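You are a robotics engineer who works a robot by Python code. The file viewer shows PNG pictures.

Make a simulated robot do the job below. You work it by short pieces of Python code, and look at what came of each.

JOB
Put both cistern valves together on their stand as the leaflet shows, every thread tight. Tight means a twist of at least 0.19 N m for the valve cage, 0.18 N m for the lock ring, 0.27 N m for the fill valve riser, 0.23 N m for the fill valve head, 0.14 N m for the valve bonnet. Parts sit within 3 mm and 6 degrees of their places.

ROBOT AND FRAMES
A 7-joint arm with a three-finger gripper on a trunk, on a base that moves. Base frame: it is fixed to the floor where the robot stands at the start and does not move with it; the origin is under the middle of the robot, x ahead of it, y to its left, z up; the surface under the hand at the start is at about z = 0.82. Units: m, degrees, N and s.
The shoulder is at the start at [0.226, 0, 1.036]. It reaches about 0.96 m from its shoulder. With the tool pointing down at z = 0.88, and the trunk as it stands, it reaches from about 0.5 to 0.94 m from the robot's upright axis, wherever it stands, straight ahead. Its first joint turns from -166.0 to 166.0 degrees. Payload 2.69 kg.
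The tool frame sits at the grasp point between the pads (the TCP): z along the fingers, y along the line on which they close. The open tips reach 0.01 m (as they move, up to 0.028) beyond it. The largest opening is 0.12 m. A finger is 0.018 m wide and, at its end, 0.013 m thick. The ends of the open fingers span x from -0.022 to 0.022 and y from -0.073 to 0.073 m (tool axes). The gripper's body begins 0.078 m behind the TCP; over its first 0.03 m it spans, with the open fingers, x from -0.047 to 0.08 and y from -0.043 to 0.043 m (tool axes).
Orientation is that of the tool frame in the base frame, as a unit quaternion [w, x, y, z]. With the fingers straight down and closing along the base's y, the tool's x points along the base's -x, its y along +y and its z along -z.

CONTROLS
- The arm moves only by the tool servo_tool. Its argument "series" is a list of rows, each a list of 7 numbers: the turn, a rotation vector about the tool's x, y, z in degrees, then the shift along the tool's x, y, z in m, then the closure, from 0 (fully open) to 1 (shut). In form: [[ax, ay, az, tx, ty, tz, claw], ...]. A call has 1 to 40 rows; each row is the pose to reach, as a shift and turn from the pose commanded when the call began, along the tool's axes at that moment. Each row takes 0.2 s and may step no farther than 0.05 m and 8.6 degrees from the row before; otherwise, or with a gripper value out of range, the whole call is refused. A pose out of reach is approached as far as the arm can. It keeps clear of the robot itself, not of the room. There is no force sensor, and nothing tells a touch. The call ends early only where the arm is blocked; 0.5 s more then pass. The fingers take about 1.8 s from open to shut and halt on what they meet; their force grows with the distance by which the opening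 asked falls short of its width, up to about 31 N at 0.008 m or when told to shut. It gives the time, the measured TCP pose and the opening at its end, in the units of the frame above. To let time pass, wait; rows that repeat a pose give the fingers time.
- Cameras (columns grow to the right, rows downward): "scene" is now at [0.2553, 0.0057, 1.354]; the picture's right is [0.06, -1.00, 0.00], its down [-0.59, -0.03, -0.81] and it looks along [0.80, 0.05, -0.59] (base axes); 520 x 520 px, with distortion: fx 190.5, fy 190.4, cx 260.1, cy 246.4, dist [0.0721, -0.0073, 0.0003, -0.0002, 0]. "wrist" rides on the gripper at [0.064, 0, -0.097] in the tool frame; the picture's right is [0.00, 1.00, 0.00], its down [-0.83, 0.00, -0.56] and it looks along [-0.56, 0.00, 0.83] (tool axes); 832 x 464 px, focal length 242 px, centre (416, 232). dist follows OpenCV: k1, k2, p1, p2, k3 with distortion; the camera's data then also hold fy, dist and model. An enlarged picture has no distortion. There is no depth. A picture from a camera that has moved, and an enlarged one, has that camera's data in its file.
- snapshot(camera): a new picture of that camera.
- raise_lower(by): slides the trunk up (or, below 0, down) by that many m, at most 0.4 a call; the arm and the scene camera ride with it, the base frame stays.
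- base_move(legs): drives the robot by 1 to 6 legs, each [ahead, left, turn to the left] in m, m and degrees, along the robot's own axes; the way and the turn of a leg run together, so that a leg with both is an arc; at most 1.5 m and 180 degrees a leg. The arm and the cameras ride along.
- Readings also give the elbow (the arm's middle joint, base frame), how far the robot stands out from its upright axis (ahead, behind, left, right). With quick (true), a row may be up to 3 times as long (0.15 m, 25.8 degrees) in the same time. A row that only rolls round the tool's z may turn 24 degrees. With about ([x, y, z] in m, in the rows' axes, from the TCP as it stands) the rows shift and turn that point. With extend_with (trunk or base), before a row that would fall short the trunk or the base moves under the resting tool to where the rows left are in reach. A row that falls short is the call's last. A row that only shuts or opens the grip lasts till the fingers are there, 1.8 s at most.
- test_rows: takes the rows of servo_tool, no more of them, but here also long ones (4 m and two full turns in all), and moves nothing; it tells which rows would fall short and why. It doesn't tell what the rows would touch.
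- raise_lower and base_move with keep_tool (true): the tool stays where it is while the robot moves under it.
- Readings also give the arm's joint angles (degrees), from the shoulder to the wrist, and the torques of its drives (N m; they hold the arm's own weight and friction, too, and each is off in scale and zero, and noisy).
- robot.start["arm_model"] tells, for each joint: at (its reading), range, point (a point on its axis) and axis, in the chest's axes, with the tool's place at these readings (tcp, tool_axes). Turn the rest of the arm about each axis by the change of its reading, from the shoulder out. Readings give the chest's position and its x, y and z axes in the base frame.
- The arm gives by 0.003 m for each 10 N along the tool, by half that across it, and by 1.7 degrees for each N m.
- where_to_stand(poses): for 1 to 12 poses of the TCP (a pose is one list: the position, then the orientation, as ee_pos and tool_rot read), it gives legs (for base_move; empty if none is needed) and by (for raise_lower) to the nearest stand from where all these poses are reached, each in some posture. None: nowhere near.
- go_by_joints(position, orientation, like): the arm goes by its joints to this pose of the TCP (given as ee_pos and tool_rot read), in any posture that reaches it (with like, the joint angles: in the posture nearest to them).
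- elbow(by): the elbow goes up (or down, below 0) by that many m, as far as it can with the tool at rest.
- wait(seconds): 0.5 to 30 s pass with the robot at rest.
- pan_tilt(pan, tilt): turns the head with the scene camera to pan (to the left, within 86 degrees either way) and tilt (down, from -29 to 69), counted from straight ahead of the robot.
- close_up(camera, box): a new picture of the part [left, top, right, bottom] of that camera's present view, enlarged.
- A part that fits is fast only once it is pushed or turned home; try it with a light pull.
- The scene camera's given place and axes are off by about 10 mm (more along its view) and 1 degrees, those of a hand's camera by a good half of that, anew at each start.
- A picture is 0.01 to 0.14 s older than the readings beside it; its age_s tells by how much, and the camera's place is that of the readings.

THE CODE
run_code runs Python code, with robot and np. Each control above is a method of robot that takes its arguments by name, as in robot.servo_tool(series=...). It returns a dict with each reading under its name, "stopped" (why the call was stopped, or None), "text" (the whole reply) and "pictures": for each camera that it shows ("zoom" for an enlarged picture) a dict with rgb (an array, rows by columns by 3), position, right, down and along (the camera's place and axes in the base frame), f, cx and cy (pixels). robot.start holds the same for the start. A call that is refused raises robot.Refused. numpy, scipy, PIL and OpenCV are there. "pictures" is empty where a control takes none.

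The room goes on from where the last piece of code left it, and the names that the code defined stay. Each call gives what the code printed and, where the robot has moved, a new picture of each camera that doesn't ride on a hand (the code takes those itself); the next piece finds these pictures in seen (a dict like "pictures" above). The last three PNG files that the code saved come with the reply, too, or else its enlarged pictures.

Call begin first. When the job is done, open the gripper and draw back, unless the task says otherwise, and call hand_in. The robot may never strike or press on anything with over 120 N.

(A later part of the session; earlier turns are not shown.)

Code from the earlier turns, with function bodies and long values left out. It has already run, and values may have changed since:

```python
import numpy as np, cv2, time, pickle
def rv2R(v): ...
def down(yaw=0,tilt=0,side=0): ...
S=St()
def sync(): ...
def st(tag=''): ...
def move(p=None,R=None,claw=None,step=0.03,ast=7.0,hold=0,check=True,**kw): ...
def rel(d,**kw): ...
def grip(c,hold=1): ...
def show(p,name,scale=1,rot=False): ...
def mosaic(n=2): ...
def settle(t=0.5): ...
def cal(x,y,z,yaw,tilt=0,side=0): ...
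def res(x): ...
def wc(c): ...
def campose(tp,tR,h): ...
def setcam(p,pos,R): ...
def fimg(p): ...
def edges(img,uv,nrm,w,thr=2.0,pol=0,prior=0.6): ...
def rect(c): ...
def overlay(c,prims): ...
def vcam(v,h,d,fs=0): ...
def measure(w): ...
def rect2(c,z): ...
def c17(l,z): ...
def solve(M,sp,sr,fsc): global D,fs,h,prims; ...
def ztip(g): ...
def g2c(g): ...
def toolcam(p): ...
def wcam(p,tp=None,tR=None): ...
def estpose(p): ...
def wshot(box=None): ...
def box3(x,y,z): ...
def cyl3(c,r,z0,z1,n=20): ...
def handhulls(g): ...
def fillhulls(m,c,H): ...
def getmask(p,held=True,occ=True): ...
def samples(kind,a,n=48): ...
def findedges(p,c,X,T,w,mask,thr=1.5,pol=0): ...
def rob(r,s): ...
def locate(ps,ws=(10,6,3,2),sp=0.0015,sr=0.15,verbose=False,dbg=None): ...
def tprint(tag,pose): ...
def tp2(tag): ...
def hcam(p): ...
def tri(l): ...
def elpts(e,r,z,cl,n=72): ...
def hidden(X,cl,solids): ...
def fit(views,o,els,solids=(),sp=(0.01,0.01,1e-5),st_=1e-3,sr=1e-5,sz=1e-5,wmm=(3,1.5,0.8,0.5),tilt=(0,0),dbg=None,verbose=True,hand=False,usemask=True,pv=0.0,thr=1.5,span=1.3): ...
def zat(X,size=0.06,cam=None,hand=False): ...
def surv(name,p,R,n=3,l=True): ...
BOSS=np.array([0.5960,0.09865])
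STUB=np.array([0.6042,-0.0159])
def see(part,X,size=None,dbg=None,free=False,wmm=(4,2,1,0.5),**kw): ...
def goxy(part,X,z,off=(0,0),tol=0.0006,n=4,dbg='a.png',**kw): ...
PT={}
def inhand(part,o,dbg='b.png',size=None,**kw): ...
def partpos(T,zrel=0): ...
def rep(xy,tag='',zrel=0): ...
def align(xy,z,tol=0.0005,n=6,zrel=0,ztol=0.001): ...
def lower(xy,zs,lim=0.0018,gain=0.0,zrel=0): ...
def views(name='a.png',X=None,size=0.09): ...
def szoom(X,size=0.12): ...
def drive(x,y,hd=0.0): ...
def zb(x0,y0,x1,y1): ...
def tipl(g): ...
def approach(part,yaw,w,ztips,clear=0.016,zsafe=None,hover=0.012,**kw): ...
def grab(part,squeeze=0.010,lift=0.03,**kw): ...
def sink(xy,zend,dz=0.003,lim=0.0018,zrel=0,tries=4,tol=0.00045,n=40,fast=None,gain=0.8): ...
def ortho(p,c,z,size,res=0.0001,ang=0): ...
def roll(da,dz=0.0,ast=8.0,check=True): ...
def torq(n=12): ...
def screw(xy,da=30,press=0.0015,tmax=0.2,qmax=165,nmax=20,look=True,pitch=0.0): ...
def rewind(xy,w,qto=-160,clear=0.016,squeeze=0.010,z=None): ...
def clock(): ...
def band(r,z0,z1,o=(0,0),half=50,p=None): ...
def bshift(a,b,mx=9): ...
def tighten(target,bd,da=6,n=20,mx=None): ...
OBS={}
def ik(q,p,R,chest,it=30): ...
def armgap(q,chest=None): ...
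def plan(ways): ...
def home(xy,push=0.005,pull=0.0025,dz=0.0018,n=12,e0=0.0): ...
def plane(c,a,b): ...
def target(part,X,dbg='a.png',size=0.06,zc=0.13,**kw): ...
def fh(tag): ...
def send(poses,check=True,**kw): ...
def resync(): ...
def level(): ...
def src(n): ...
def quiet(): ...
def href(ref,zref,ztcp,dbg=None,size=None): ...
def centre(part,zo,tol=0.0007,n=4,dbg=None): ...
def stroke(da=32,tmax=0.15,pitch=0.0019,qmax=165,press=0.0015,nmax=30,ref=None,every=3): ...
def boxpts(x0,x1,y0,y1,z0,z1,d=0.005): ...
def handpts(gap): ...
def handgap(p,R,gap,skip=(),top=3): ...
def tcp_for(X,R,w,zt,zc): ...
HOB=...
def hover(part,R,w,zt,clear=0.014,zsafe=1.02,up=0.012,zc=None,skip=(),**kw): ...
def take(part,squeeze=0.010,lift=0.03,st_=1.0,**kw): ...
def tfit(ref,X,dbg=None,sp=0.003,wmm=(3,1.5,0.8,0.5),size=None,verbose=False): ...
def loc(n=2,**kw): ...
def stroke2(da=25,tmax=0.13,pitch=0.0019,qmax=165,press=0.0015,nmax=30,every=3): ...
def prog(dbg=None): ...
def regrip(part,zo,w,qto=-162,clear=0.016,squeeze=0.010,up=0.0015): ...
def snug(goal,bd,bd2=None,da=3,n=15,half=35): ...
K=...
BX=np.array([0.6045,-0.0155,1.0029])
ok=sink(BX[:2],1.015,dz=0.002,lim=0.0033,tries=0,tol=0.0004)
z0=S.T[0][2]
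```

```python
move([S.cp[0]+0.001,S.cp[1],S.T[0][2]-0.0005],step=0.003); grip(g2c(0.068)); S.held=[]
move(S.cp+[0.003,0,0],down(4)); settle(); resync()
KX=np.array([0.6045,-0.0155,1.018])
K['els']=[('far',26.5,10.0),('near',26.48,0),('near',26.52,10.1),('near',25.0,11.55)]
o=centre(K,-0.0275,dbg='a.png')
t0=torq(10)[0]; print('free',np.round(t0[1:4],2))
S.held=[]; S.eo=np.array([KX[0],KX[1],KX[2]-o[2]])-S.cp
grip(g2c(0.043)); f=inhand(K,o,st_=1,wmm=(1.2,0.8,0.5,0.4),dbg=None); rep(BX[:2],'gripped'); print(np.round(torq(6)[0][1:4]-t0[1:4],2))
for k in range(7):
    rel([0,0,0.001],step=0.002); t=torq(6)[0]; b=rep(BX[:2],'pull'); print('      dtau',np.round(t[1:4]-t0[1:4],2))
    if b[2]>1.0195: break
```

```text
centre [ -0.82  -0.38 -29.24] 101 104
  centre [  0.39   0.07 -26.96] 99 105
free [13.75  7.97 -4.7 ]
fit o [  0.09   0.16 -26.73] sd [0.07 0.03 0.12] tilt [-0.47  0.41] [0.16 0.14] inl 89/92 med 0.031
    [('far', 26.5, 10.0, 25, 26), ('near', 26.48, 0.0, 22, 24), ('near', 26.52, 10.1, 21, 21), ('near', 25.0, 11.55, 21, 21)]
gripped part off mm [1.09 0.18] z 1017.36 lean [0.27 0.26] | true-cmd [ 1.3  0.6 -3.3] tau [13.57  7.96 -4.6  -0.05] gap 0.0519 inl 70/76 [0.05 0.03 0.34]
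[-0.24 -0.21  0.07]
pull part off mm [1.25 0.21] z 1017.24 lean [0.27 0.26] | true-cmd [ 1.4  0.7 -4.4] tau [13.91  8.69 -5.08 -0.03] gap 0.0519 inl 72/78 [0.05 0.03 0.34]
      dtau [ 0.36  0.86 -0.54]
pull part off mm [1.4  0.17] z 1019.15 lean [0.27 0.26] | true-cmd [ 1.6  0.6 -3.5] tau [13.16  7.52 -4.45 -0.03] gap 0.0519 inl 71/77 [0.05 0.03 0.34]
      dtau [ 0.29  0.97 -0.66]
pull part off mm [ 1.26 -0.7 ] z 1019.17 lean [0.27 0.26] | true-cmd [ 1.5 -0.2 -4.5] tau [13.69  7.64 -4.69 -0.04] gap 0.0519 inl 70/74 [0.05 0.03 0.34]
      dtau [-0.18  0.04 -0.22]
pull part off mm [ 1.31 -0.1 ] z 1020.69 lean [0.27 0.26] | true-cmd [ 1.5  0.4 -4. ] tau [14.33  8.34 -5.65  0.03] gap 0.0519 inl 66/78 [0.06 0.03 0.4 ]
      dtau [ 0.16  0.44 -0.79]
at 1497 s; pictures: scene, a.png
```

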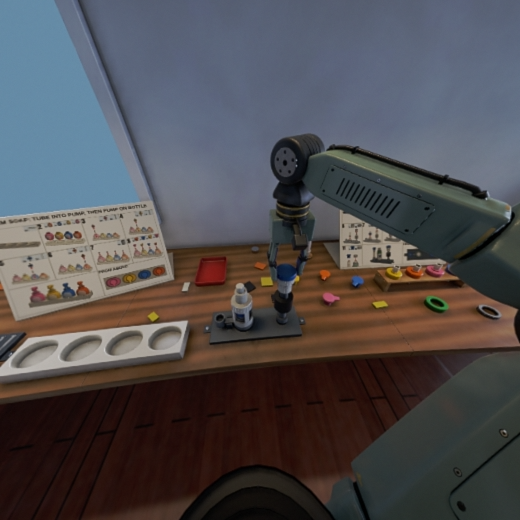

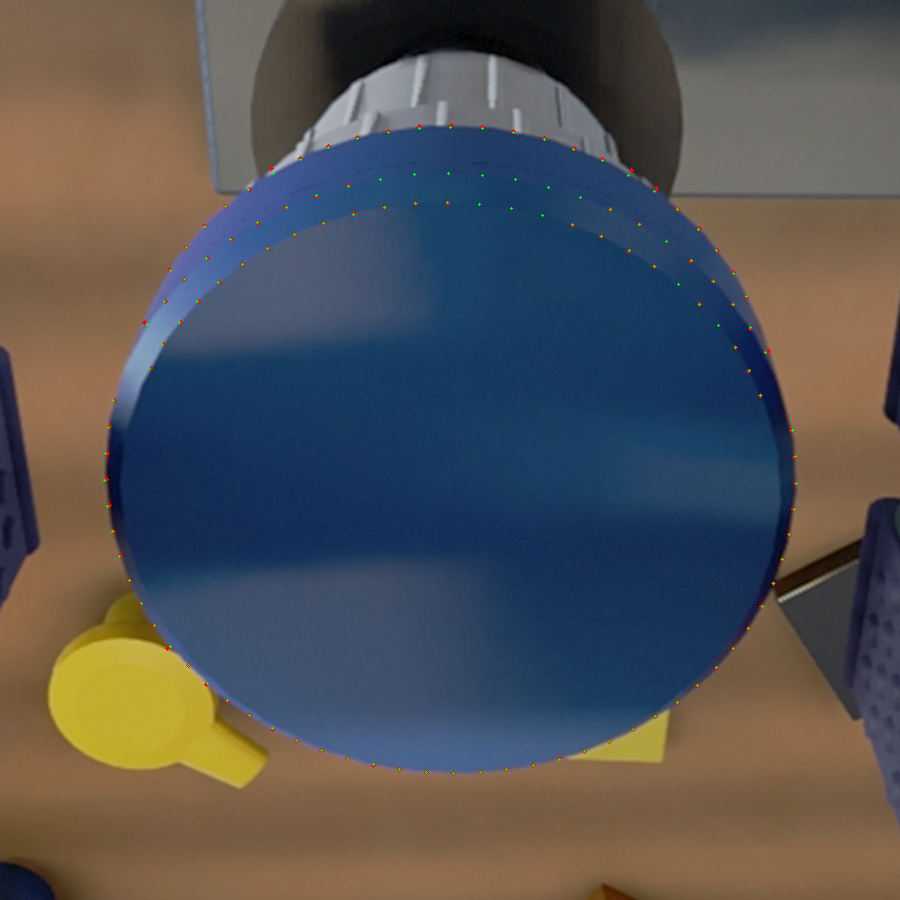

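```python
code='''
def press(xy,ztop,F=40,dz=0.0025):
    "press on a top face with the shut fingertips"
    S.held=[]; zt=ztop+tipl(0.0)
    e=S.T[0]-S.cp
    move([S.cp[0],S.cp[1],zt+0.012-e[2]],step=0.01); grip(1.0); T=loc()
    for k in range(3):
        d=np.r_[xy,zt+0.003]-T[0]
        if np.hypot(*d[:2])<0.001 and abs(d[2])<0.0015: break
        rel(d*0.9,step=0.005); T=loc()
    t0=torq(8)[0]; e0=T[0][2]-S.cp[2]; n=0
    for k in range(14):
        lag=T[0][2]-S.cp[2]-e0
        if lag>F*0.0003-0.0005: break
        rel([0,0,-min(dz,F*0.0003-lag)],step=0.003); t=torq(3)[0]; n+=1; T=loc()
        print('tips at %.2f lag %.1f'%((T[0][2]-tipl(0.0))*1e3,(T[0][2]-S.cp[2]-e0)*1e3),'off',np.round((T[0][:2]-xy)*1e3,1),'dtau',np.round(t[1:4]-t0[1:4],1),'gap',S.gap,S.info['inl'],S.info['n'])
    move([S.cp[0],S.cp[1],zt+0.012-e0],step=0.004); T=loc()
'''
open('lib27.py','w').write(code); exec(code)
rel([0,0,-0.006],step=0.002); rep(BX[:2],'down'); rel([0,0,0.002]); rep(BX[:2],'eased'); grip(g2c(0.068)); S.held=[]; loc()
print(tipl(0.0))
press(BX[:2]+[0.0005,0],1.0295,F=40)
quiet()
```

```text
down part off mm [1.65 0.01] z 1017.05 lean [0.27 0.26] | true-cmd [ 1.8  0.5 -1.6] tau [11.94  6.34 -4.34 -0.05] gap 0.0519 inl 71/76 [0.05 0.03 0.34]
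eased part off mm [ 1.67 -0.08] z 1017.11 lean [0.27 0.26] | true-cmd [ 1.9  0.4 -3.6] tau [13.99  7.3  -5.18 -0.1 ] gap 0.0519 inl 74/78 [0.05 0.03 0.34]
0.025636195008360885
tips at 1030.03 lag 0.6 off [-0.4  0.4] dtau [0.1 0.2 0.1] gap 0.0 72 78
tips at 1028.97 lag 2.0 off [-0.5  0.5] dtau [-0.  -0.5  0.3] gap 0.0 72 78
tips at 1028.81 lag 4.4 off [-0.4  0.4] dtau [-0.7 -1.3  0.9] gap 0.0 71 77
tips at 1028.63 lag 6.7 off [-0.2  0.5] dtau [-1.6 -3.8  2.4] gap 0.0 73 78
tips at 1028.46 lag 9.0 off [0.1 0.5] dtau [-2.8 -5.6  3.8] gap 0.0 74 78
tips at 1028.34 lag 11.4 off [0.1 0.5] dtau [-4.  -8.1  5.1] gap 0.0 73 78
tips at 1028.37 lag 12.0 off [0.1 0.5] dtau [-4.  -8.1  5.3] gap 0.0 74 78
at 1516 s; pictures: scene, x.png
```

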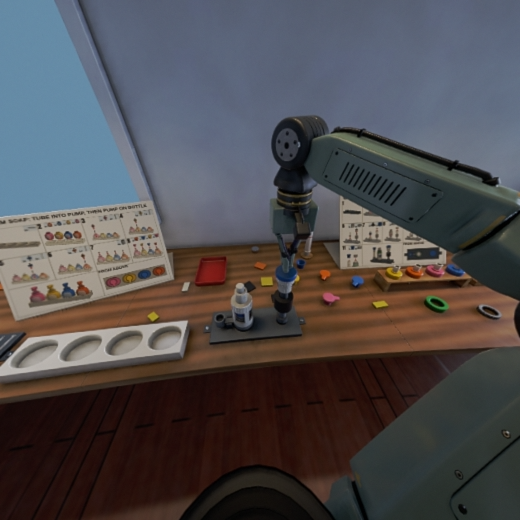

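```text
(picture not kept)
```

```python
grip(g2c(0.068)); T=loc(); rel([0,0,KX[2]+0.0275-T[0][2]],step=0.008); settle()
o=centre(K,-0.0275)
t0=torq(10)[0]; S.held=[]; loc()
grip(g2c(0.043)); f=inhand(K,o,st_=1,wmm=(1.2,0.8,0.5,0.4),dbg=None); b0=rep(BX[:2],'gripped'); print(np.round(torq(6)[0][1:4]-t0[1:4],2))
for k in range(7):
    rel([0,0,0.001],step=0.002); t=torq(6)[0]; b=rep(BX[:2],'pull'); print('      dtau',np.round(t[1:4]-t0[1:4],2))
    if b[2]>b0[2]+0.0012: break
quiet()
```

```text
centre [  1.28  -1.3  -28.21] 111 112
  centre [  0.27  -0.26 -28.19] 108 112
fit o [  0.2    0.15 -28.02] sd [0.07 0.03 0.11] tilt [-0.52  0.6 ] [0.15 0.14] inl 90/93 med 0.035
    [('far', 26.5, 10.0, 27, 27), ('near', 26.48, 0.0, 23, 24), ('near', 26.52, 10.1, 20, 22), ('near', 25.0, 11.55, 20, 20)]
gripped part off mm [ 1.42 -0.55] z 1017.77 lean [0.45 0.32] | true-cmd [ 1.3  0.4 -3.5] tau [13.27  7.83 -4.22  0.04] gap 0.0522 inl 62/76 [0.06 0.03 0.41]
[-0.16  0.13  0.21]
pull part off mm [ 1.41 -0.43] z 1018.68 lean [0.45 0.32] | true-cmd [ 1.3  0.5 -3.6] tau [13.74  7.68 -4.7  -0.01] gap 0.0522 inl 62/76 [0.06 0.03 0.41]
      dtau [ 0.02  0.22 -0.14]
pull part off mm [ 1.51 -0.42] z 1019.10 lean [0.45 0.32] | true-cmd [ 1.4  0.5 -4.2] tau [13.28  7.42 -5.19  0.  ] gap 0.0522 inl 73/77 [0.05 0.03 0.35]
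      dtau [ 0.05 -0.11 -0.21]
at 1531 s; pictures: scene, x.png
```

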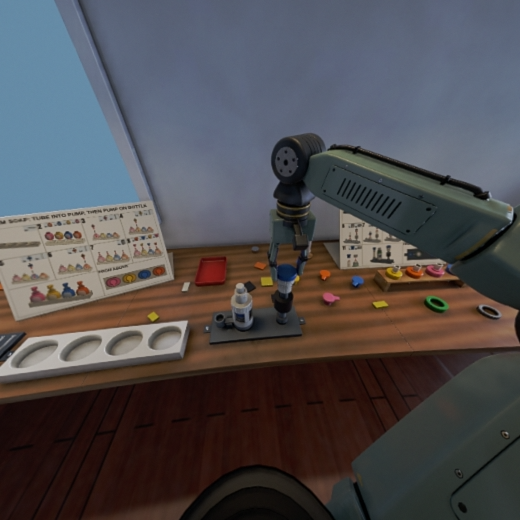

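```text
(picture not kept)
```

```python
rel([0,0,-0.0055],step=0.002); rep(BX[:2],'down'); S.turned=0
print(stroke2(da=20,press=0,pitch=0,every=2,tmax=0.15,qmax=S.q[6]+101))
rel([0,0,-0.003],step=0.002); rep(BX[:2],'push')
rel([0,0,0.0045],step=0.002); b0=rep(BX[:2],'eased')
for k in range(4):
    rel([0,0,0.0012],step=0.002); b=rep(BX[:2],'pull')
    if b[2]>b0[2]+0.0012: break
rel([0,0,-0.008],step=0.002); rep(BX[:2],'down'); rel([0,0,0.003]); grip(g2c(0.068)); S.held=[]
rel([0,0,0.05],step=0.01); move(R=down(4)); settle(); resync()
OBS['fill']=(STUB,0.027,1.03); HOB['fill']=(STUB,0.027,1.03); S.occ.append(cyl3(STUB,0.027,1.017,1.03))
loc(); views('b.png',np.r_[STUB,1.0],0.1)
```

```text
down part off mm [ 1.53 -0.59] z 1016.86 lean [0.45 0.32] | true-cmd [ 1.4  0.4 -0.9] tau [11.41  4.84 -3.24  0.09] gap 0.0522 inl 71/74 [0.05 0.03 0.34]
turned 20 q7 62 tq 0.08 (0.14) tau [11.   4.3 -2.3] 
turned 40 q7 81 tq 0.08 (0.11) tau [12.2  4.6 -4. ] part [ 606.1   -16.49 1017.13] lean [ 0.5 -0. ] true-cmd [ 1.4  0.2 -0.6] 71/76
turned 60 q7 102 tq 0.06 (0.12) tau [11.9  5.1 -3.6] 
turned 80 q7 121 tq 0.08 (0.10) tau [12.3  4.8 -4. ] part [ 605.17  -16.36 1016.98] lean [ 0.4 -0.4] true-cmd [ 0.5  0.6 -0.8] 75/78
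turned 100 q7 141 tq 0.10 (0.11) tau [11.9  4.5 -3.3] 
end
push part off mm [ 0.94 -1.14] z 1017.16 lean [ 0.24 -0.5 ] | true-cmd [0.8 0.4 2.4] tau [ 9.67  2.86 -1.47  0.04] gap 0.0522 inl 68/77 [0.06 0.03 0.38]
eased part off mm [ 0.8  -0.98] z 1017.45 lean [ 0.24 -0.5 ] | true-cmd [ 0.7  0.5 -1.8] tau [11.76  6.03 -4.35 -0.12] gap 0.0522 inl 69/77 [0.06 0.03 0.37]
pull part off mm [ 0.73 -1.06] z 1017.54 lean [ 0.24 -0.5 ] | true-cmd [ 0.6  0.5 -2.9] tau [12.33  6.25 -4.9  -0.08] gap 0.0522 inl 70/77 [0.06 0.03 0.37]
pull part off mm [ 0.47 -0.93] z 1017.64 lean [ 0.24 -0.5 ] | true-cmd [ 0.4  0.6 -4. ] tau [12.54  6.52 -6.22 -0.04] gap 0.0522 inl 70/77 [0.05 0.03 0.36]
pull part off mm [ 0.54 -0.77] z 1017.95 lean [ 0.24 -0.5 ] | true-cmd [ 0.4  0.7 -4.9] tau [13.8   7.96 -6.37  0.  ] gap 0.0522 inl 72/77 [0.05 0.03 0.36]
pull part off mm [ 0.46 -0.88] z 1020.21 lean [ 0.24 -0.5 ] | true-cmd [ 0.4  0.6 -3.9] tau [14.03  7.71 -5.55 -0.02] gap 0.0522 inl 71/77 [0.06 0.03 0.37]
down part off mm [ 0.71 -1.  ] z 1017.22 lean [ 0.24 -0.5 ] | true-cmd [0.6 0.5 1.1] tau [10.1   2.6  -1.81 -0.08] gap 0.0522 inl 70/77 [0.06 0.03 0.37]
at 1551 s; pictures: scene, b.png
```

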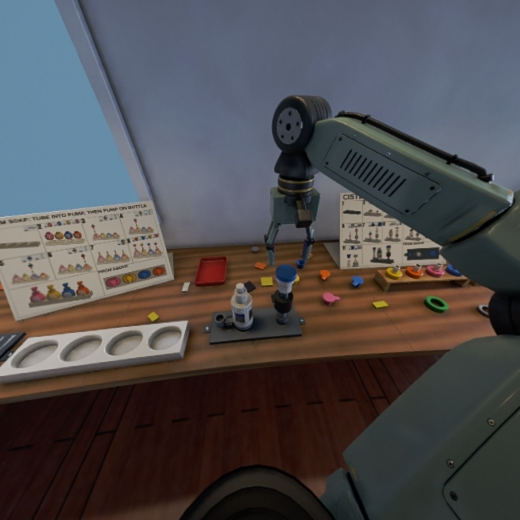

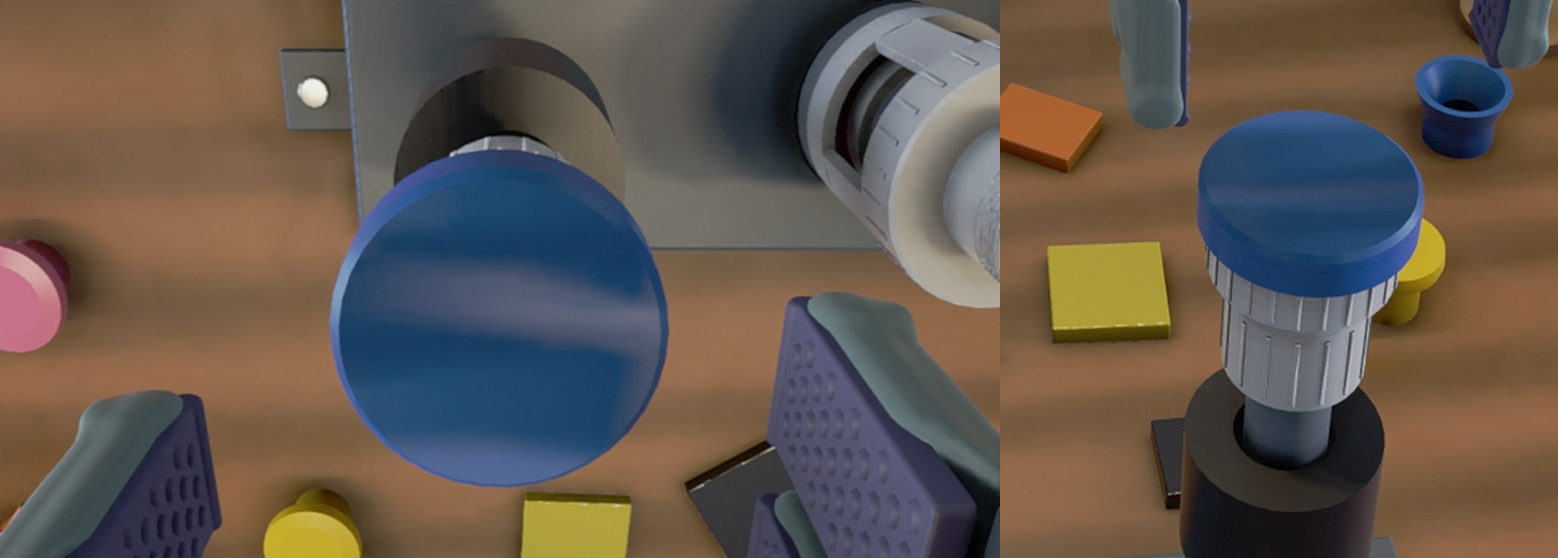

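```python
S.ref=None
move([0.60,-0.05,1.095]); drive(0.0,-0.33,0)
Gn=PT['green']; Gn['els']=[('far',25.96,17.62),('all',16.58,16.49),('near',25.88,0.0)]
a=surv('g1',[0.62,-0.50,1.0],down(4),l=False); show(a['rgb'],'a.png',0.55)
views('b.png',[0.68,-0.56,0.85],0.3)
```

```text
base [0.01, -0.3545, 0.6] stop None tcp [ 0.6174 -0.4423  1.0955] yaw 5.4 [0.66, 0.306, 0.306, 0.377]
[  80.5  104.9  -68.7  112.3  112.6 -103.2   33.1] [0.3235, -0.6847, 1.1415]
at 1557 s; pictures: scene, a.png, b.png
```

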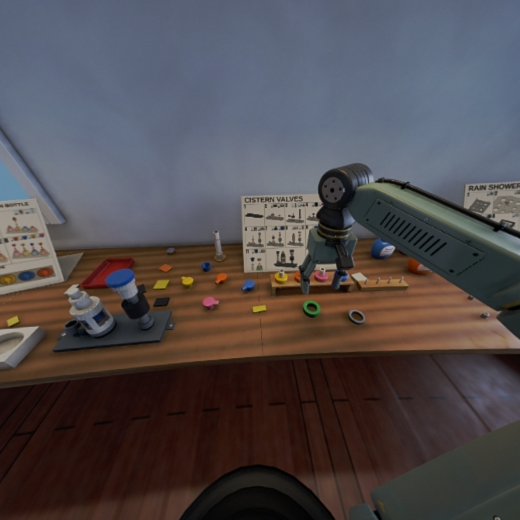

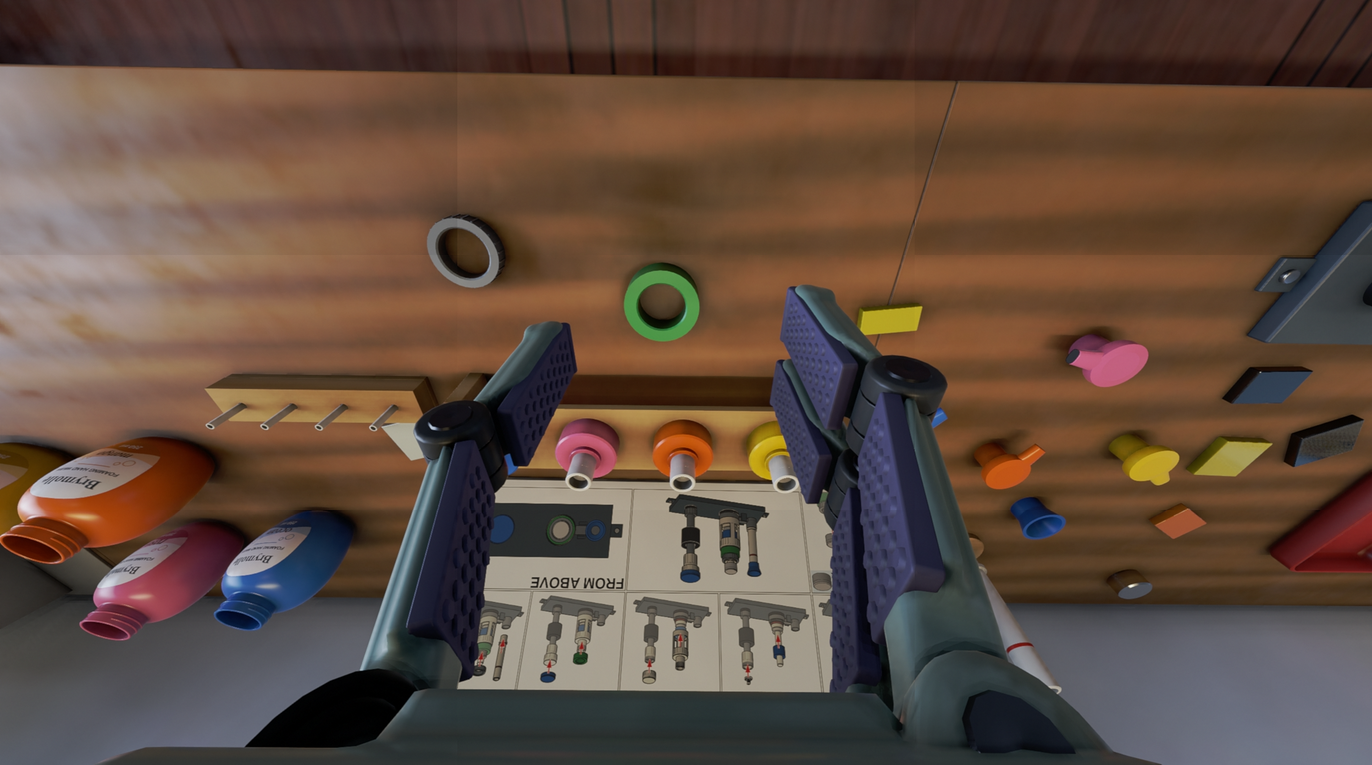

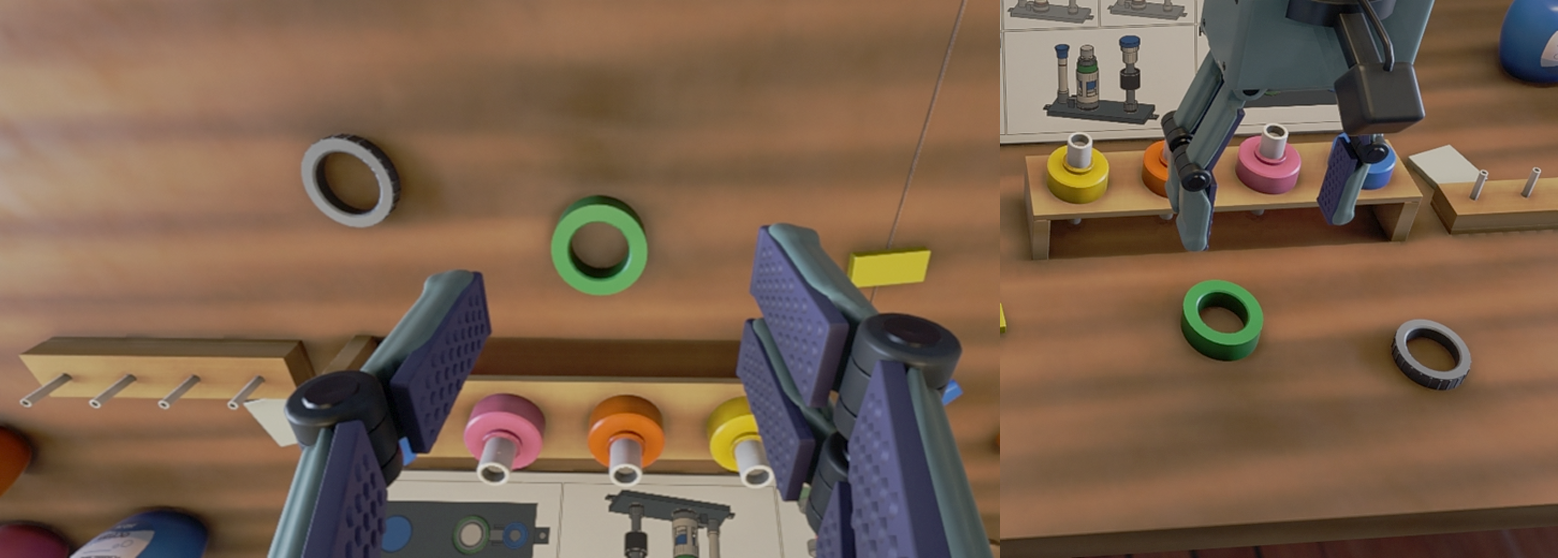

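```python
Gn['els']=[('far',25.96,17.62),('near',25.88,0.0),('near',25.9,17.62),('all',16.58,16.49)]
hover(Gn,down(4),0.0518,0.004,clear=0.016,zsafe=0.96)
f=take(Gn,st_=1.0)
```

```text
hand gap [(0.2607, 'knuckle2', 'cleaf0'), (0.2643, 'link2', 'cleaf0'), (0.2681, 'body', 'cleaf0')]
  at [ 0.664 -0.509  0.96 ] q [  76.  102.  -75.  107.  106. -100.   31.] err 0.000 gap (0.331, 'wrist', 'cleaf2')
  at [ 0.664 -0.509  0.852] q [ 77.  95. -86. 112.  96. -92.  32.] err 0.000 gap (0.29, 'wrist', 'cleaf0')
  worst (0.29, 'wrist', 'cleaf0')
fit o [ 664.28 -509.32  820.2 ] sd [0.02 0.02 0.  ] tilt [0. 0.] [0. 0.] inl 155/161 med 0.032
    [('far', 25.83, 17.62, 44, 44), ('near', 25.92, 0.0, 16, 22), ('near', 25.9, 17.62, 23, 23), ('all', 16.55, 16.49, 72, 72)]
  offset mm [ 0.2  -0.4  -1.31]
fit o [ 664.42 -509.5   820.2 ] sd [0.02 0.02 0.  ] tilt [0. 0.] [0. 0.] inl 158/162 med 0.033
    [('far', 25.85, 17.62, 45, 45), ('near', 25.98, 0.0, 17, 20), ('near', 25.94, 17.62, 24, 25), ('all', 16.57, 16.49, 72, 72)]
  offset mm [ 0.35 -0.88 -2.91]
fit o [ 663.74 -509.24  820.2 ] sd [0.02 0.02 0.  ] tilt [0. 0.] [0. 0.] inl 157/163 med 0.035
    [('far', 25.8, 17.62, 45, 45), ('near', 25.92, 0.0, 18, 22), ('near', 25.88, 17.62, 22, 24), ('all', 16.54, 16.49, 72, 72)]
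  offset mm [-0.4  -0.37 -0.31]
q [ 76.5  96.3 -82.9 111.1  98.7 -94.4  31.8]
fit o [ 663.37 -509.43  820.2 ] sd [0.02 0.02 0.  ] tilt [0. 0.] [0. 0.] inl 160/165 med 0.034
    [('far', 25.62, 17.62, 45, 45), ('near', 25.76, 0.0, 19, 23), ('near', 25.76, 17.62, 24, 25), ('all', 16.45, 16.49, 72, 72)]
  offset mm [-1.58 -0.51 -0.31]
fit o [ 663.89 -510.13  820.2 ] sd [0.02 0.02 0.  ] tilt [0. 0.] [0. 0.] inl 159/164 med 0.036
    [('far', 25.78, 17.62, 43, 44), ('near', 25.94, 0.0, 22, 24), ('near', 25.92, 17.62, 23, 24), ('all', 16.56, 16.49, 71, 72)]
  offset mm [-0.18  0.6  -0.03]
expected in hand [ -0.02   0.54 -31.99] [-0.13 -0.21]
gap 0.0512
 t=1566 p [ 0.6649 -0.5086  0.8817] yaw 4.0 err mm [1.8 2.  2.1] deg [0.11 0.12 0.01] gap 0.0512 q [ 76.6  96.6 -82.6 111.1  99.  -94.5  31.7] stop None
fit o [ -0.03   0.23 -32.26] sd [0.06 0.04 0.08] tilt [-0.04  0.03] [0.15 0.1 ] inl 145/145 med 0.051
    [('far', 25.96, 17.62, 26, 26), ('near', 25.88, 0.0, 24, 24), ('near', 25.9, 17.62, 23, 23), ('all', 16.58, 16.49, 72, 72)]
at 1566 s; pictures: scene, a.png, b.png
```

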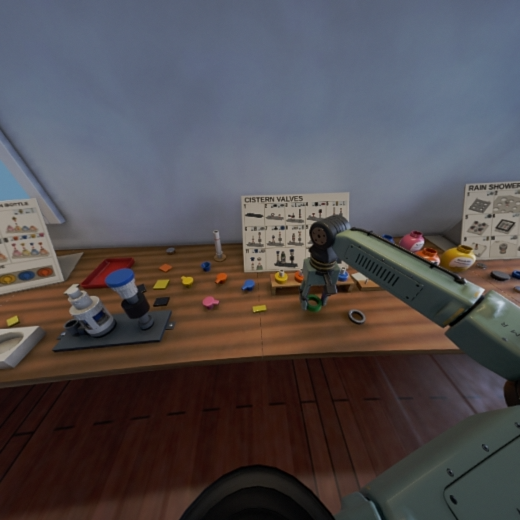

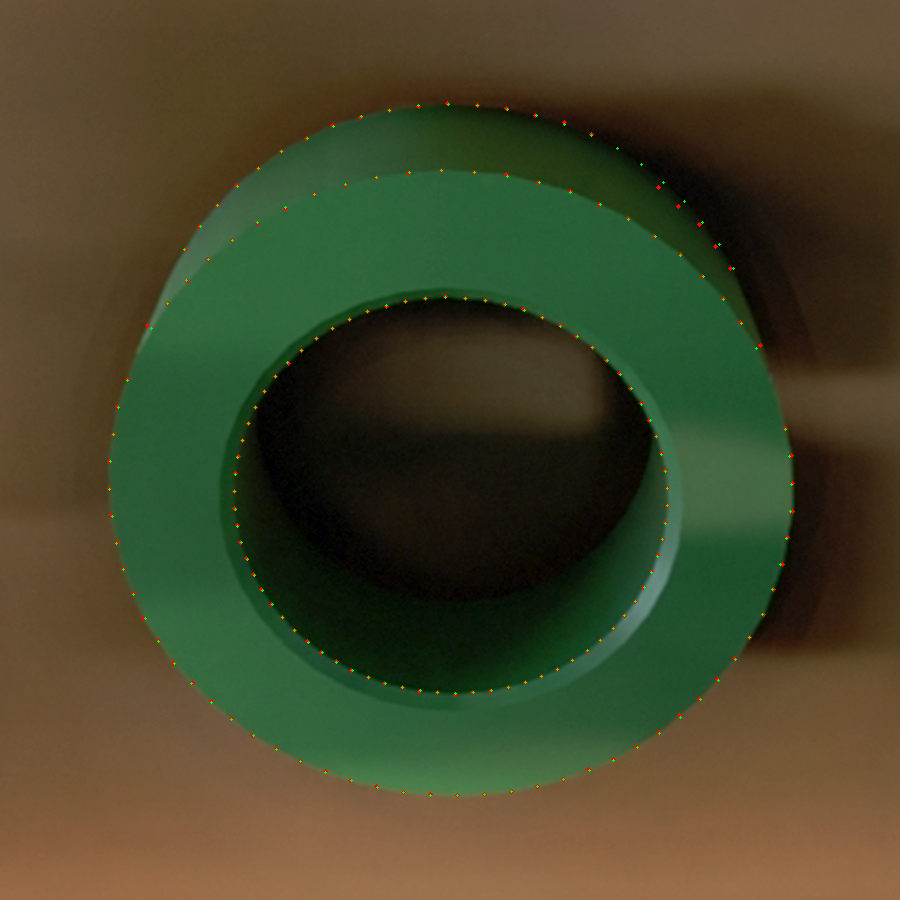

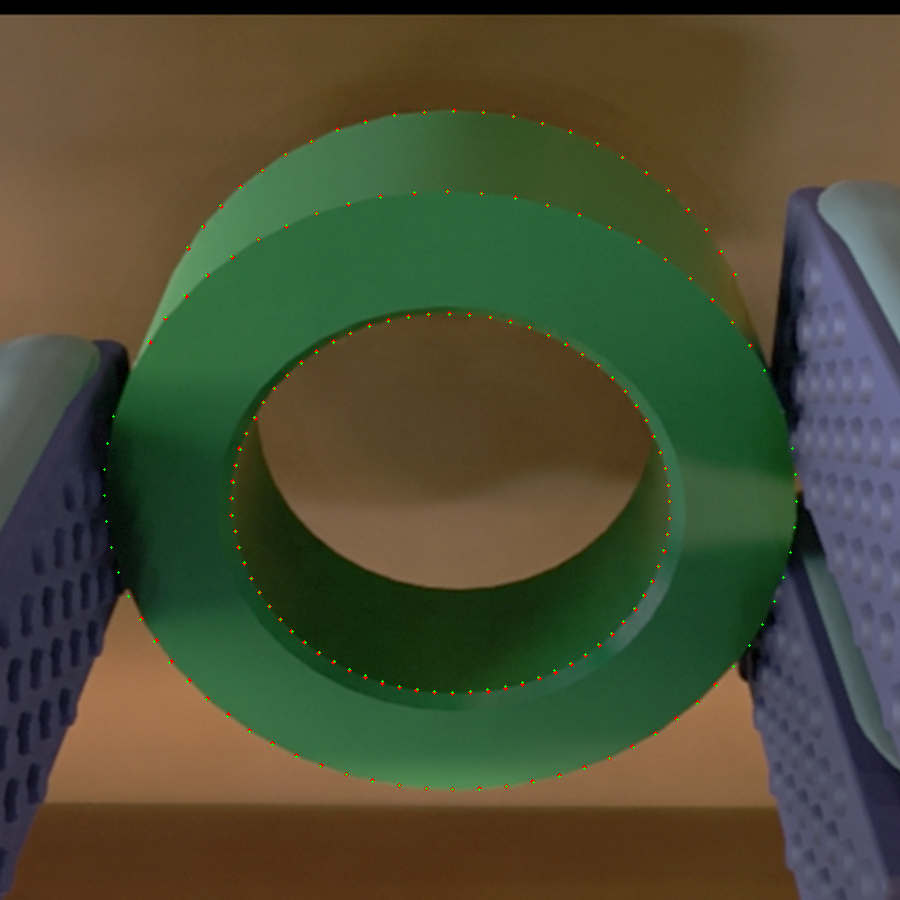

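```python
move([S.cp[0],S.cp[1],0.96],step=0.02); move([0.62,-0.42,1.095]); drive(0.0,0.06,0)
move([0.63,0.03,1.095],down(4)); move([0.615,0.099,1.075]); settle(); resync()
f=inhand(Gn,S.ho,st_=0.5,dbg=None,verbose=True)
S.ref=None; T=loc(); print('plate',T[0])
CX=np.array([0.5960,0.0987,0.856])
CG=dict(els=[('near',27.92,0),('near',28.0,83.0),('far',27.97,83.0),('near',16,84.2),('near',15.0,117.7),('far',16,116.8)],solids=[(15.8,80,116),(27.6,64,82),(10,117,136)])
S.ref=(CG,CX); T=loc(dbg='a.png',verbose=True,wmm=(2,1.2,0.8,0.5)); print('cage',T[0])
```

```text
base [0.0045, 0.0662, -1.1] stop None tcp [ 0.6164 -0.0177  1.0942] yaw 2.6 [0.663, 0.306, 0.306, 0.367]
fit o [  0.06   0.26 -32.31] sd [0.06 0.04 0.08] tilt [ 0.   -0.15] [0.15 0.1 ] inl 145/145 med 0.067
    [('far', 25.96, 17.62, 26, 26), ('near', 25.88, 0.0, 24, 24), ('near', 25.9, 17.62, 23, 23), ('all', 16.58, 16.49, 72, 72)]
plate [0.6169 0.1007 1.0768]
fit o [ -18.89    0.78 -220.15] sd [0.05 0.08 0.13] tilt [ 0.01 -0.13] [0.05 0.03] inl 124/134 med 0.051
    [('near', 27.92, 0.0, 9, 10), ('near', 28.0, 83.0, 14, 14), ('far', 27.97, 83.0, 37, 37), ('near', 16.0, 84.2, 14, 20), ('near', 15.0, 117.7, 24, 24), ('far', 16.0, 116.8, 26, 29)]
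cage [0.6159 0.0996 1.0761]
at 1576 s; pictures: scene, a.png
```

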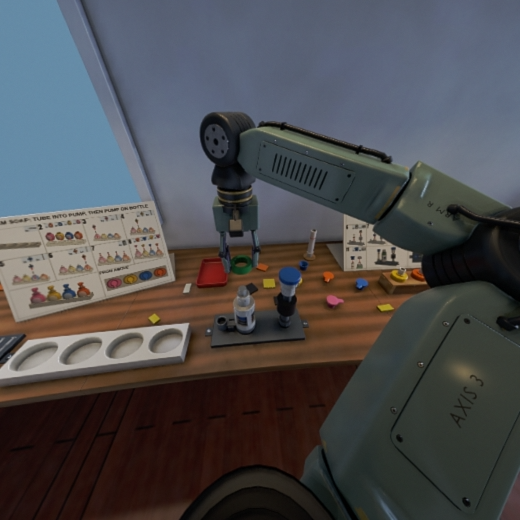

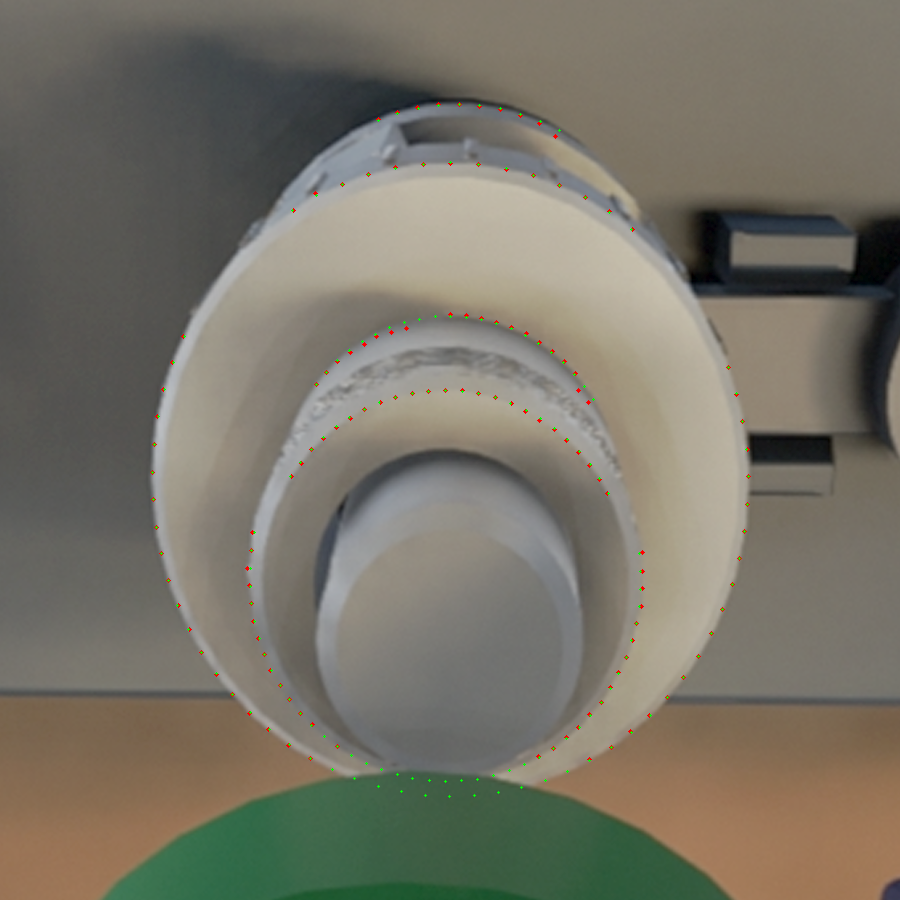

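```python
CG=dict(els=[('near',27.92,-84),('near',28.0,-1.0),('far',27.97,-1.0),('near',15.0,33.7),('far',16,32.8)],solids=[(15.8,-4,32),(27.6,-20,-2),(10,33,52)])
CX=np.array([0.5960,0.0987,0.940]); S.ref=(CG,CX); T=loc(wmm=(2,1.2,0.8,0.5)); print('cage',T[0])
align(CX[:2],1.015,tol=0.0008,n=3)
def both():
    T=S.T; r=S.ref; S.ref=None; eo=S.eo.copy(); P=loc(); print('   plate-ref mm',np.round((P[0]-T[0])*1e3,2)); S.ref=r; S.T=T; S.eo=eo; return P[0]-T[0]
both(); rel([0,0,-0.025],step=0.008); align(CX[:2],0.980,tol=0.0005,n=5); d=both()
T=loc(dbg='a.png',verbose=True)
```

```text
cage [0.6157 0.0995 1.0761]
align part off mm [19.61  1.06] z 1043.74 lean [0.12 0.05] | true-cmd [0.9 0.3 0.9] tau [13.33  7.65 -5.34 -0.06] gap 0.0512 inl 112/114 [0.03 0.02 0.13]
align part off mm [0.15 0.05] z 1015.75 lean [0.12 0.05] | true-cmd [1.  0.3 1.6] tau [12.19  7.36 -5.13  0.03] gap 0.0512 inl 53/57 [0.06 0.04 0.28]
   plate-ref mm [-0.25  1.01  1.07]
align part off mm [0.66 1.01] z 990.06 lean [0.12 0.05] | true-cmd [1.6 1.3 0.9] tau [12.97  7.96 -4.58  0.01] gap 0.0512 inl 48/52 [0.07 0.04 0.34]
align part off mm [ 0.84 -1.75] z 979.39 lean [0.12 0.05] | true-cmd [ 2.4 -0.5  0.3] tau [13.13  8.6  -4.93 -0.04] gap 0.0512 inl 47/51 [0.08 0.04 0.41]
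align part off mm [-1.16  0.31] z 979.69 lean [0.12 0.05] | true-cmd [ 1.2 -0.2 -0. ] tau [13.45  7.96 -4.68  0.  ] gap 0.0512 inl 43/48 [0.1  0.05 0.46]
align part off mm [-0.21 -0.62] z 979.67 lean [0.12 0.05] | true-cmd [ 1.3 -0.8 -0. ] tau [12.54  8.09 -5.33  0.04] gap 0.0512 inl 43/48 [0.09 0.04 0.42]
align part off mm [-0.04  0.21] z 980.46 lean [0.12 0.05] | true-cmd [ 1.3 -0.5  0.8] tau [13.12  8.04 -5.2   0.01] gap 0.0512 inl 46/51 [0.08 0.04 0.41]
   plate-ref mm [-0.2   1.    1.17]
fit o [  0.29   0.08 -72.87] sd [0.08 0.04 0.4 ] tilt [-0.01 -0.12] [0.05 0.04] inl 48/52 med 0.030
    [('near', 27.92, -84.0, 22, 22), ('near', 28.0, -1.0, 19, 23), ('far', 27.97, -1.0, 7, 7), ('near', 15.0, 33.7, 0, 0), ('far', 16.0, 32.8, 0, 0)]
at 1581 s; pictures: scene, a.png
```

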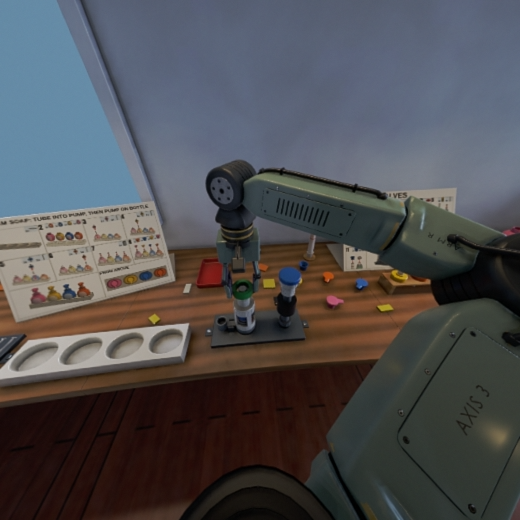

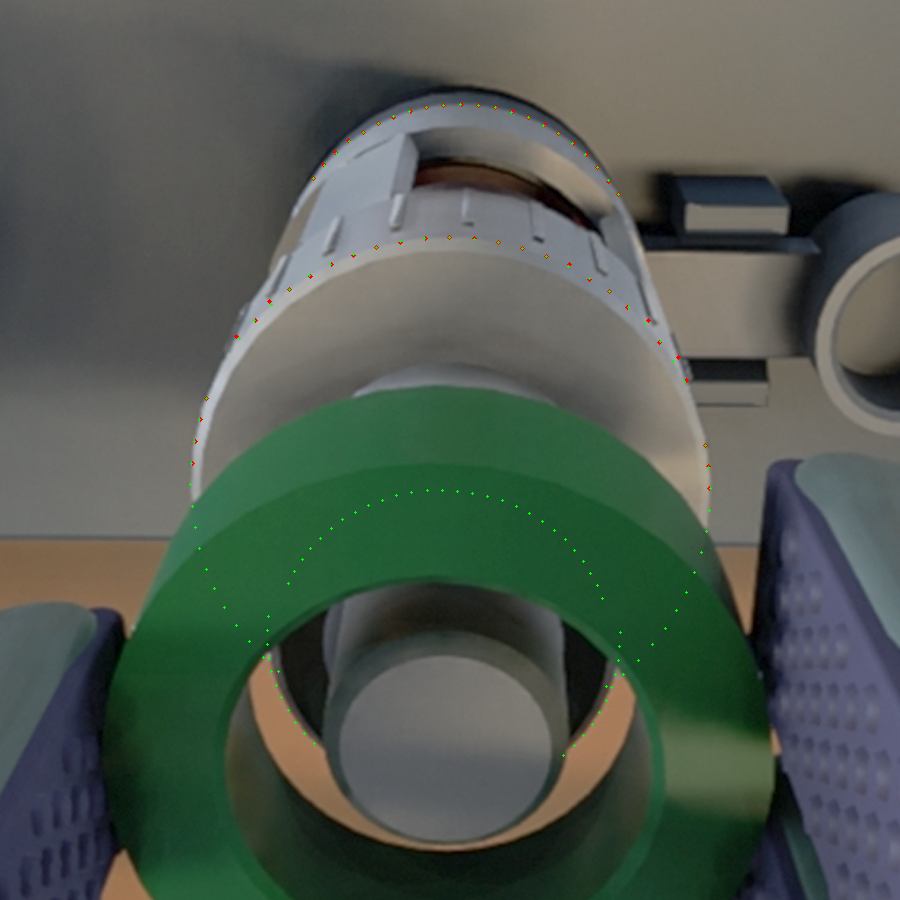

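```python
ok=sink(CX[:2],0.937,dz=0.003,lim=0.003,tries=0,tol=0.0005); print(ok); both()
views('b.png',np.r_[BOSS,0.95],0.1)
```

```text
to 977.6 part off mm [0.94 1.47] z 976.71 lean [0.12 0.05] | true-cmd [2.2 0.8 0. ] tau [12.14  7.78 -4.49  0.01] gap 0.0512 inl 45/49 [0.07 0.04 0.36]
to 974.6 part off mm [-0.54  0.05] z 974.68 lean [0.12 0.05] | true-cmd [1.5 0.5 1. ] tau [12.83  7.79 -4.49  0.01] gap 0.0512 inl 25/40 [0.16 0.09 0.81]
to 971.6 part off mm [-0.22  0.36] z 971.87 lean [0.12 0.05] | true-cmd [1.4 0.8 1.2] tau [12.76  7.42 -4.73  0.06] gap 0.0512 inl 45/49 [0.1  0.05 0.47]
to 968.6 part off mm [-0.13  0.93] z 968.85 lean [0.12 0.05] | true-cmd [1.5 1.4 1.2] tau [13.03  7.24 -4.6   0.  ] gap 0.0512 inl 45/49 [0.13 0.06 0.59]
to 965.6 part off mm [0.93 0.7 ] z 956.03 lean [0.12 0.05] | true-cmd [ 2.6  1.9 -8.7] tau [12.92  7.68 -4.42  0.03] gap 0.0512 inl 32/44 [0.23 0.09 0.99]
to 962.6 part off mm [ 0.82 -0.32] z 951.05 lean [0.12 0.05] | true-cmd [  3.2   1.5 -10.6] tau [12.84  7.19 -4.83 -0.03] gap 0.0512 inl 30/45 [0.24 0.08 0.99]
to 959.6 part off mm [ 1.31 -0.27] z 946.31 lean [0.12 0.05] | true-cmd [  4.3   1.5 -12.4] tau [13.23  7.72 -4.03  0.04] gap 0.0512 inl 29/45 [0.22 0.08 0.93]
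to 956.6 part off mm [1.19 0.07] z 943.66 lean [0.12 0.05] | true-cmd [  5.3   1.8 -12. ] tau [12.31  7.07 -3.06  0.06] gap 0.0512 inl 29/45 [0.22 0.08 0.9 ]
to 953.6 part off mm [1.4  0.04] z 940.56 lean [0.12 0.05] | true-cmd [  6.4   1.8 -12.1] tau [12.13  6.83 -3.03  0.  ] gap 0.0512 inl 29/44 [0.21 0.07 0.86]
to 950.6 part off mm [1.86 0.28] z 937.14 lean [0.12 0.05] | true-cmd [  8.    2.1 -12.6] tau [12.84  6.73 -1.73  0.04] gap 0.0512 inl 26/42 [0.28 0.1  1.1 ]
to 947.6 part off mm [2.55 0.56] z 932.09 lean [0.12 0.05] | true-cmd [ 10.2   2.3 -14.6] tau [11.89  5.41 -0.75  0.  ] gap 0.0512 inl 27/46 [0.08 0.07 0.22]
to 944.6 part off mm [ 0.16 -0.85] z 932.18 lean [0.12 0.05] | true-cmd [  9.8   1.4 -11.5] tau [11.69  4.19  3.09 -0.11] gap 0.0512 inl 19/32 [0.14 0.13 0.26]
to 941.6 part off mm [ 0.06 -0.82] z 931.72 lean [0.12 0.05] | true-cmd [ 9.7  0.7 -9. ] tau [10.57  3.74  2.8   0.01] gap 0.0512 inl 19/32 [0.14 0.06 0.19]
to 938.6 part off mm [2.61 0.71] z 931.04 lean [0.12 0.05] | true-cmd [12.3  1.6 -6.7] tau [10.73  4.05  2.6   0.04] gap 0.0512 inl 35/48 [0.07 0.06 0.18]
FELL SHORT? []
 t=1591 p [0.5939 0.0991 0.9744] yaw 3.8 err mm [9.6 2.1 6. ] deg [ 0.13 -1.86 -0.55] gap 0.0512 q [ 60.7 110.  -70.5 124.5 116.  -93.   63.3] stop None
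Traceback (most recent call last):
  File "code170", line 1, in <module>
    ok=sink(CX[:2],0.937,dz=0.003,lim=0.003,tries=0,tol=0.0005); print(ok); both()
Stop: short
at 1591 s; pictures: scene, 5005_zoom.png, 5007_zoom.png, 5009_zoom.png
```

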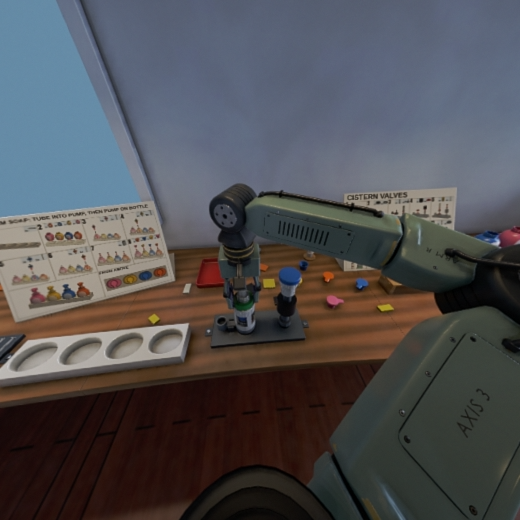

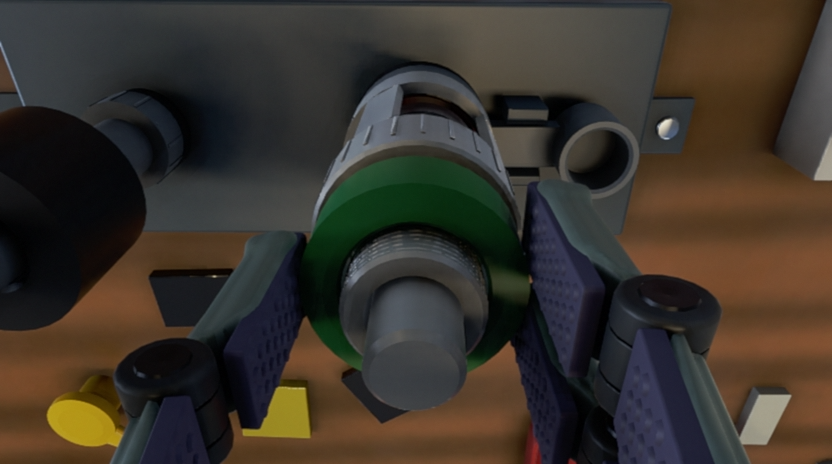

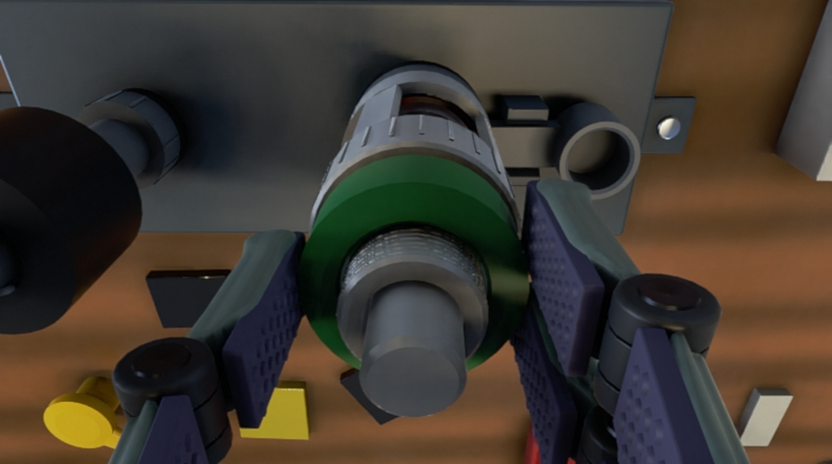

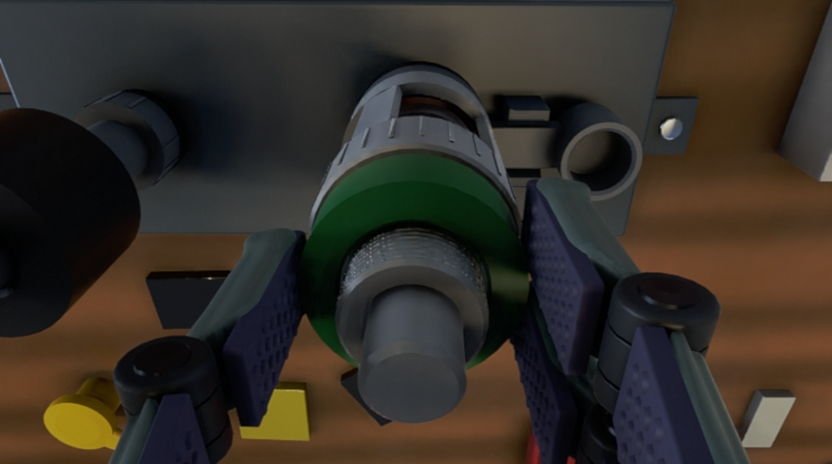

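```python
print(S.r['stopped'])
S.cp=S.p-np.array([0.0096,0.0021,0.0060]); S.cR=rv2R(-np.array([0.13,-1.86,-0.55]))@S.R
move([0.5945,0.0982,0.9745],step=0.003); settle(); st()
S.ref=None; b=rep(CX[:2],'plate')
f=inhand(dict(els=Gn['els'][:3],solids=[(16,0,36),(10,30,55)]),S.ho,st_=1.5,dbg='a.png'); b=rep(CX[:2],'plate')
views('b.png',np.r_[BOSS,0.92],0.15)
```

```text
None
 t=1592 p [0.5953 0.099  0.9757] yaw 4.1 err mm [0.8 0.8 1.2] deg [-0.16 -0.15 -0.21] gap 0.0512 q [ 59.5 110.  -71.3 122.8 116.9 -94.1  62.4] stop None
plate part off mm [0.15 1.14] z 942.78 lean [0.07 0.14] | true-cmd [1.7 1.5 0.6] tau [13.19  9.09 -4.23  0.04] gap 0.0512 inl 70/70 [0.16 0.11 0.08]
fit o [ -2.44  -0.59 -31.89] sd [0.08 0.06 0.21] tilt [-1.09  5.02] [0.23 0.16] inl 42/52 med 0.081
    [('far', 25.96, 17.62, 3, 5), ('near', 25.88, 0.0, 23, 26), ('near', 25.9, 17.62, 16, 21)]
plate part off mm [-2.3   0.11] z 943.21 lean [5.13 1.61] | true-cmd [1.7 1.5 0.6] tau [13.19  9.09 -4.23  0.04] gap 0.0512 inl 70/70 [0.16 0.11 0.08]
at 1592 s; pictures: scene, a.png, b.png
```

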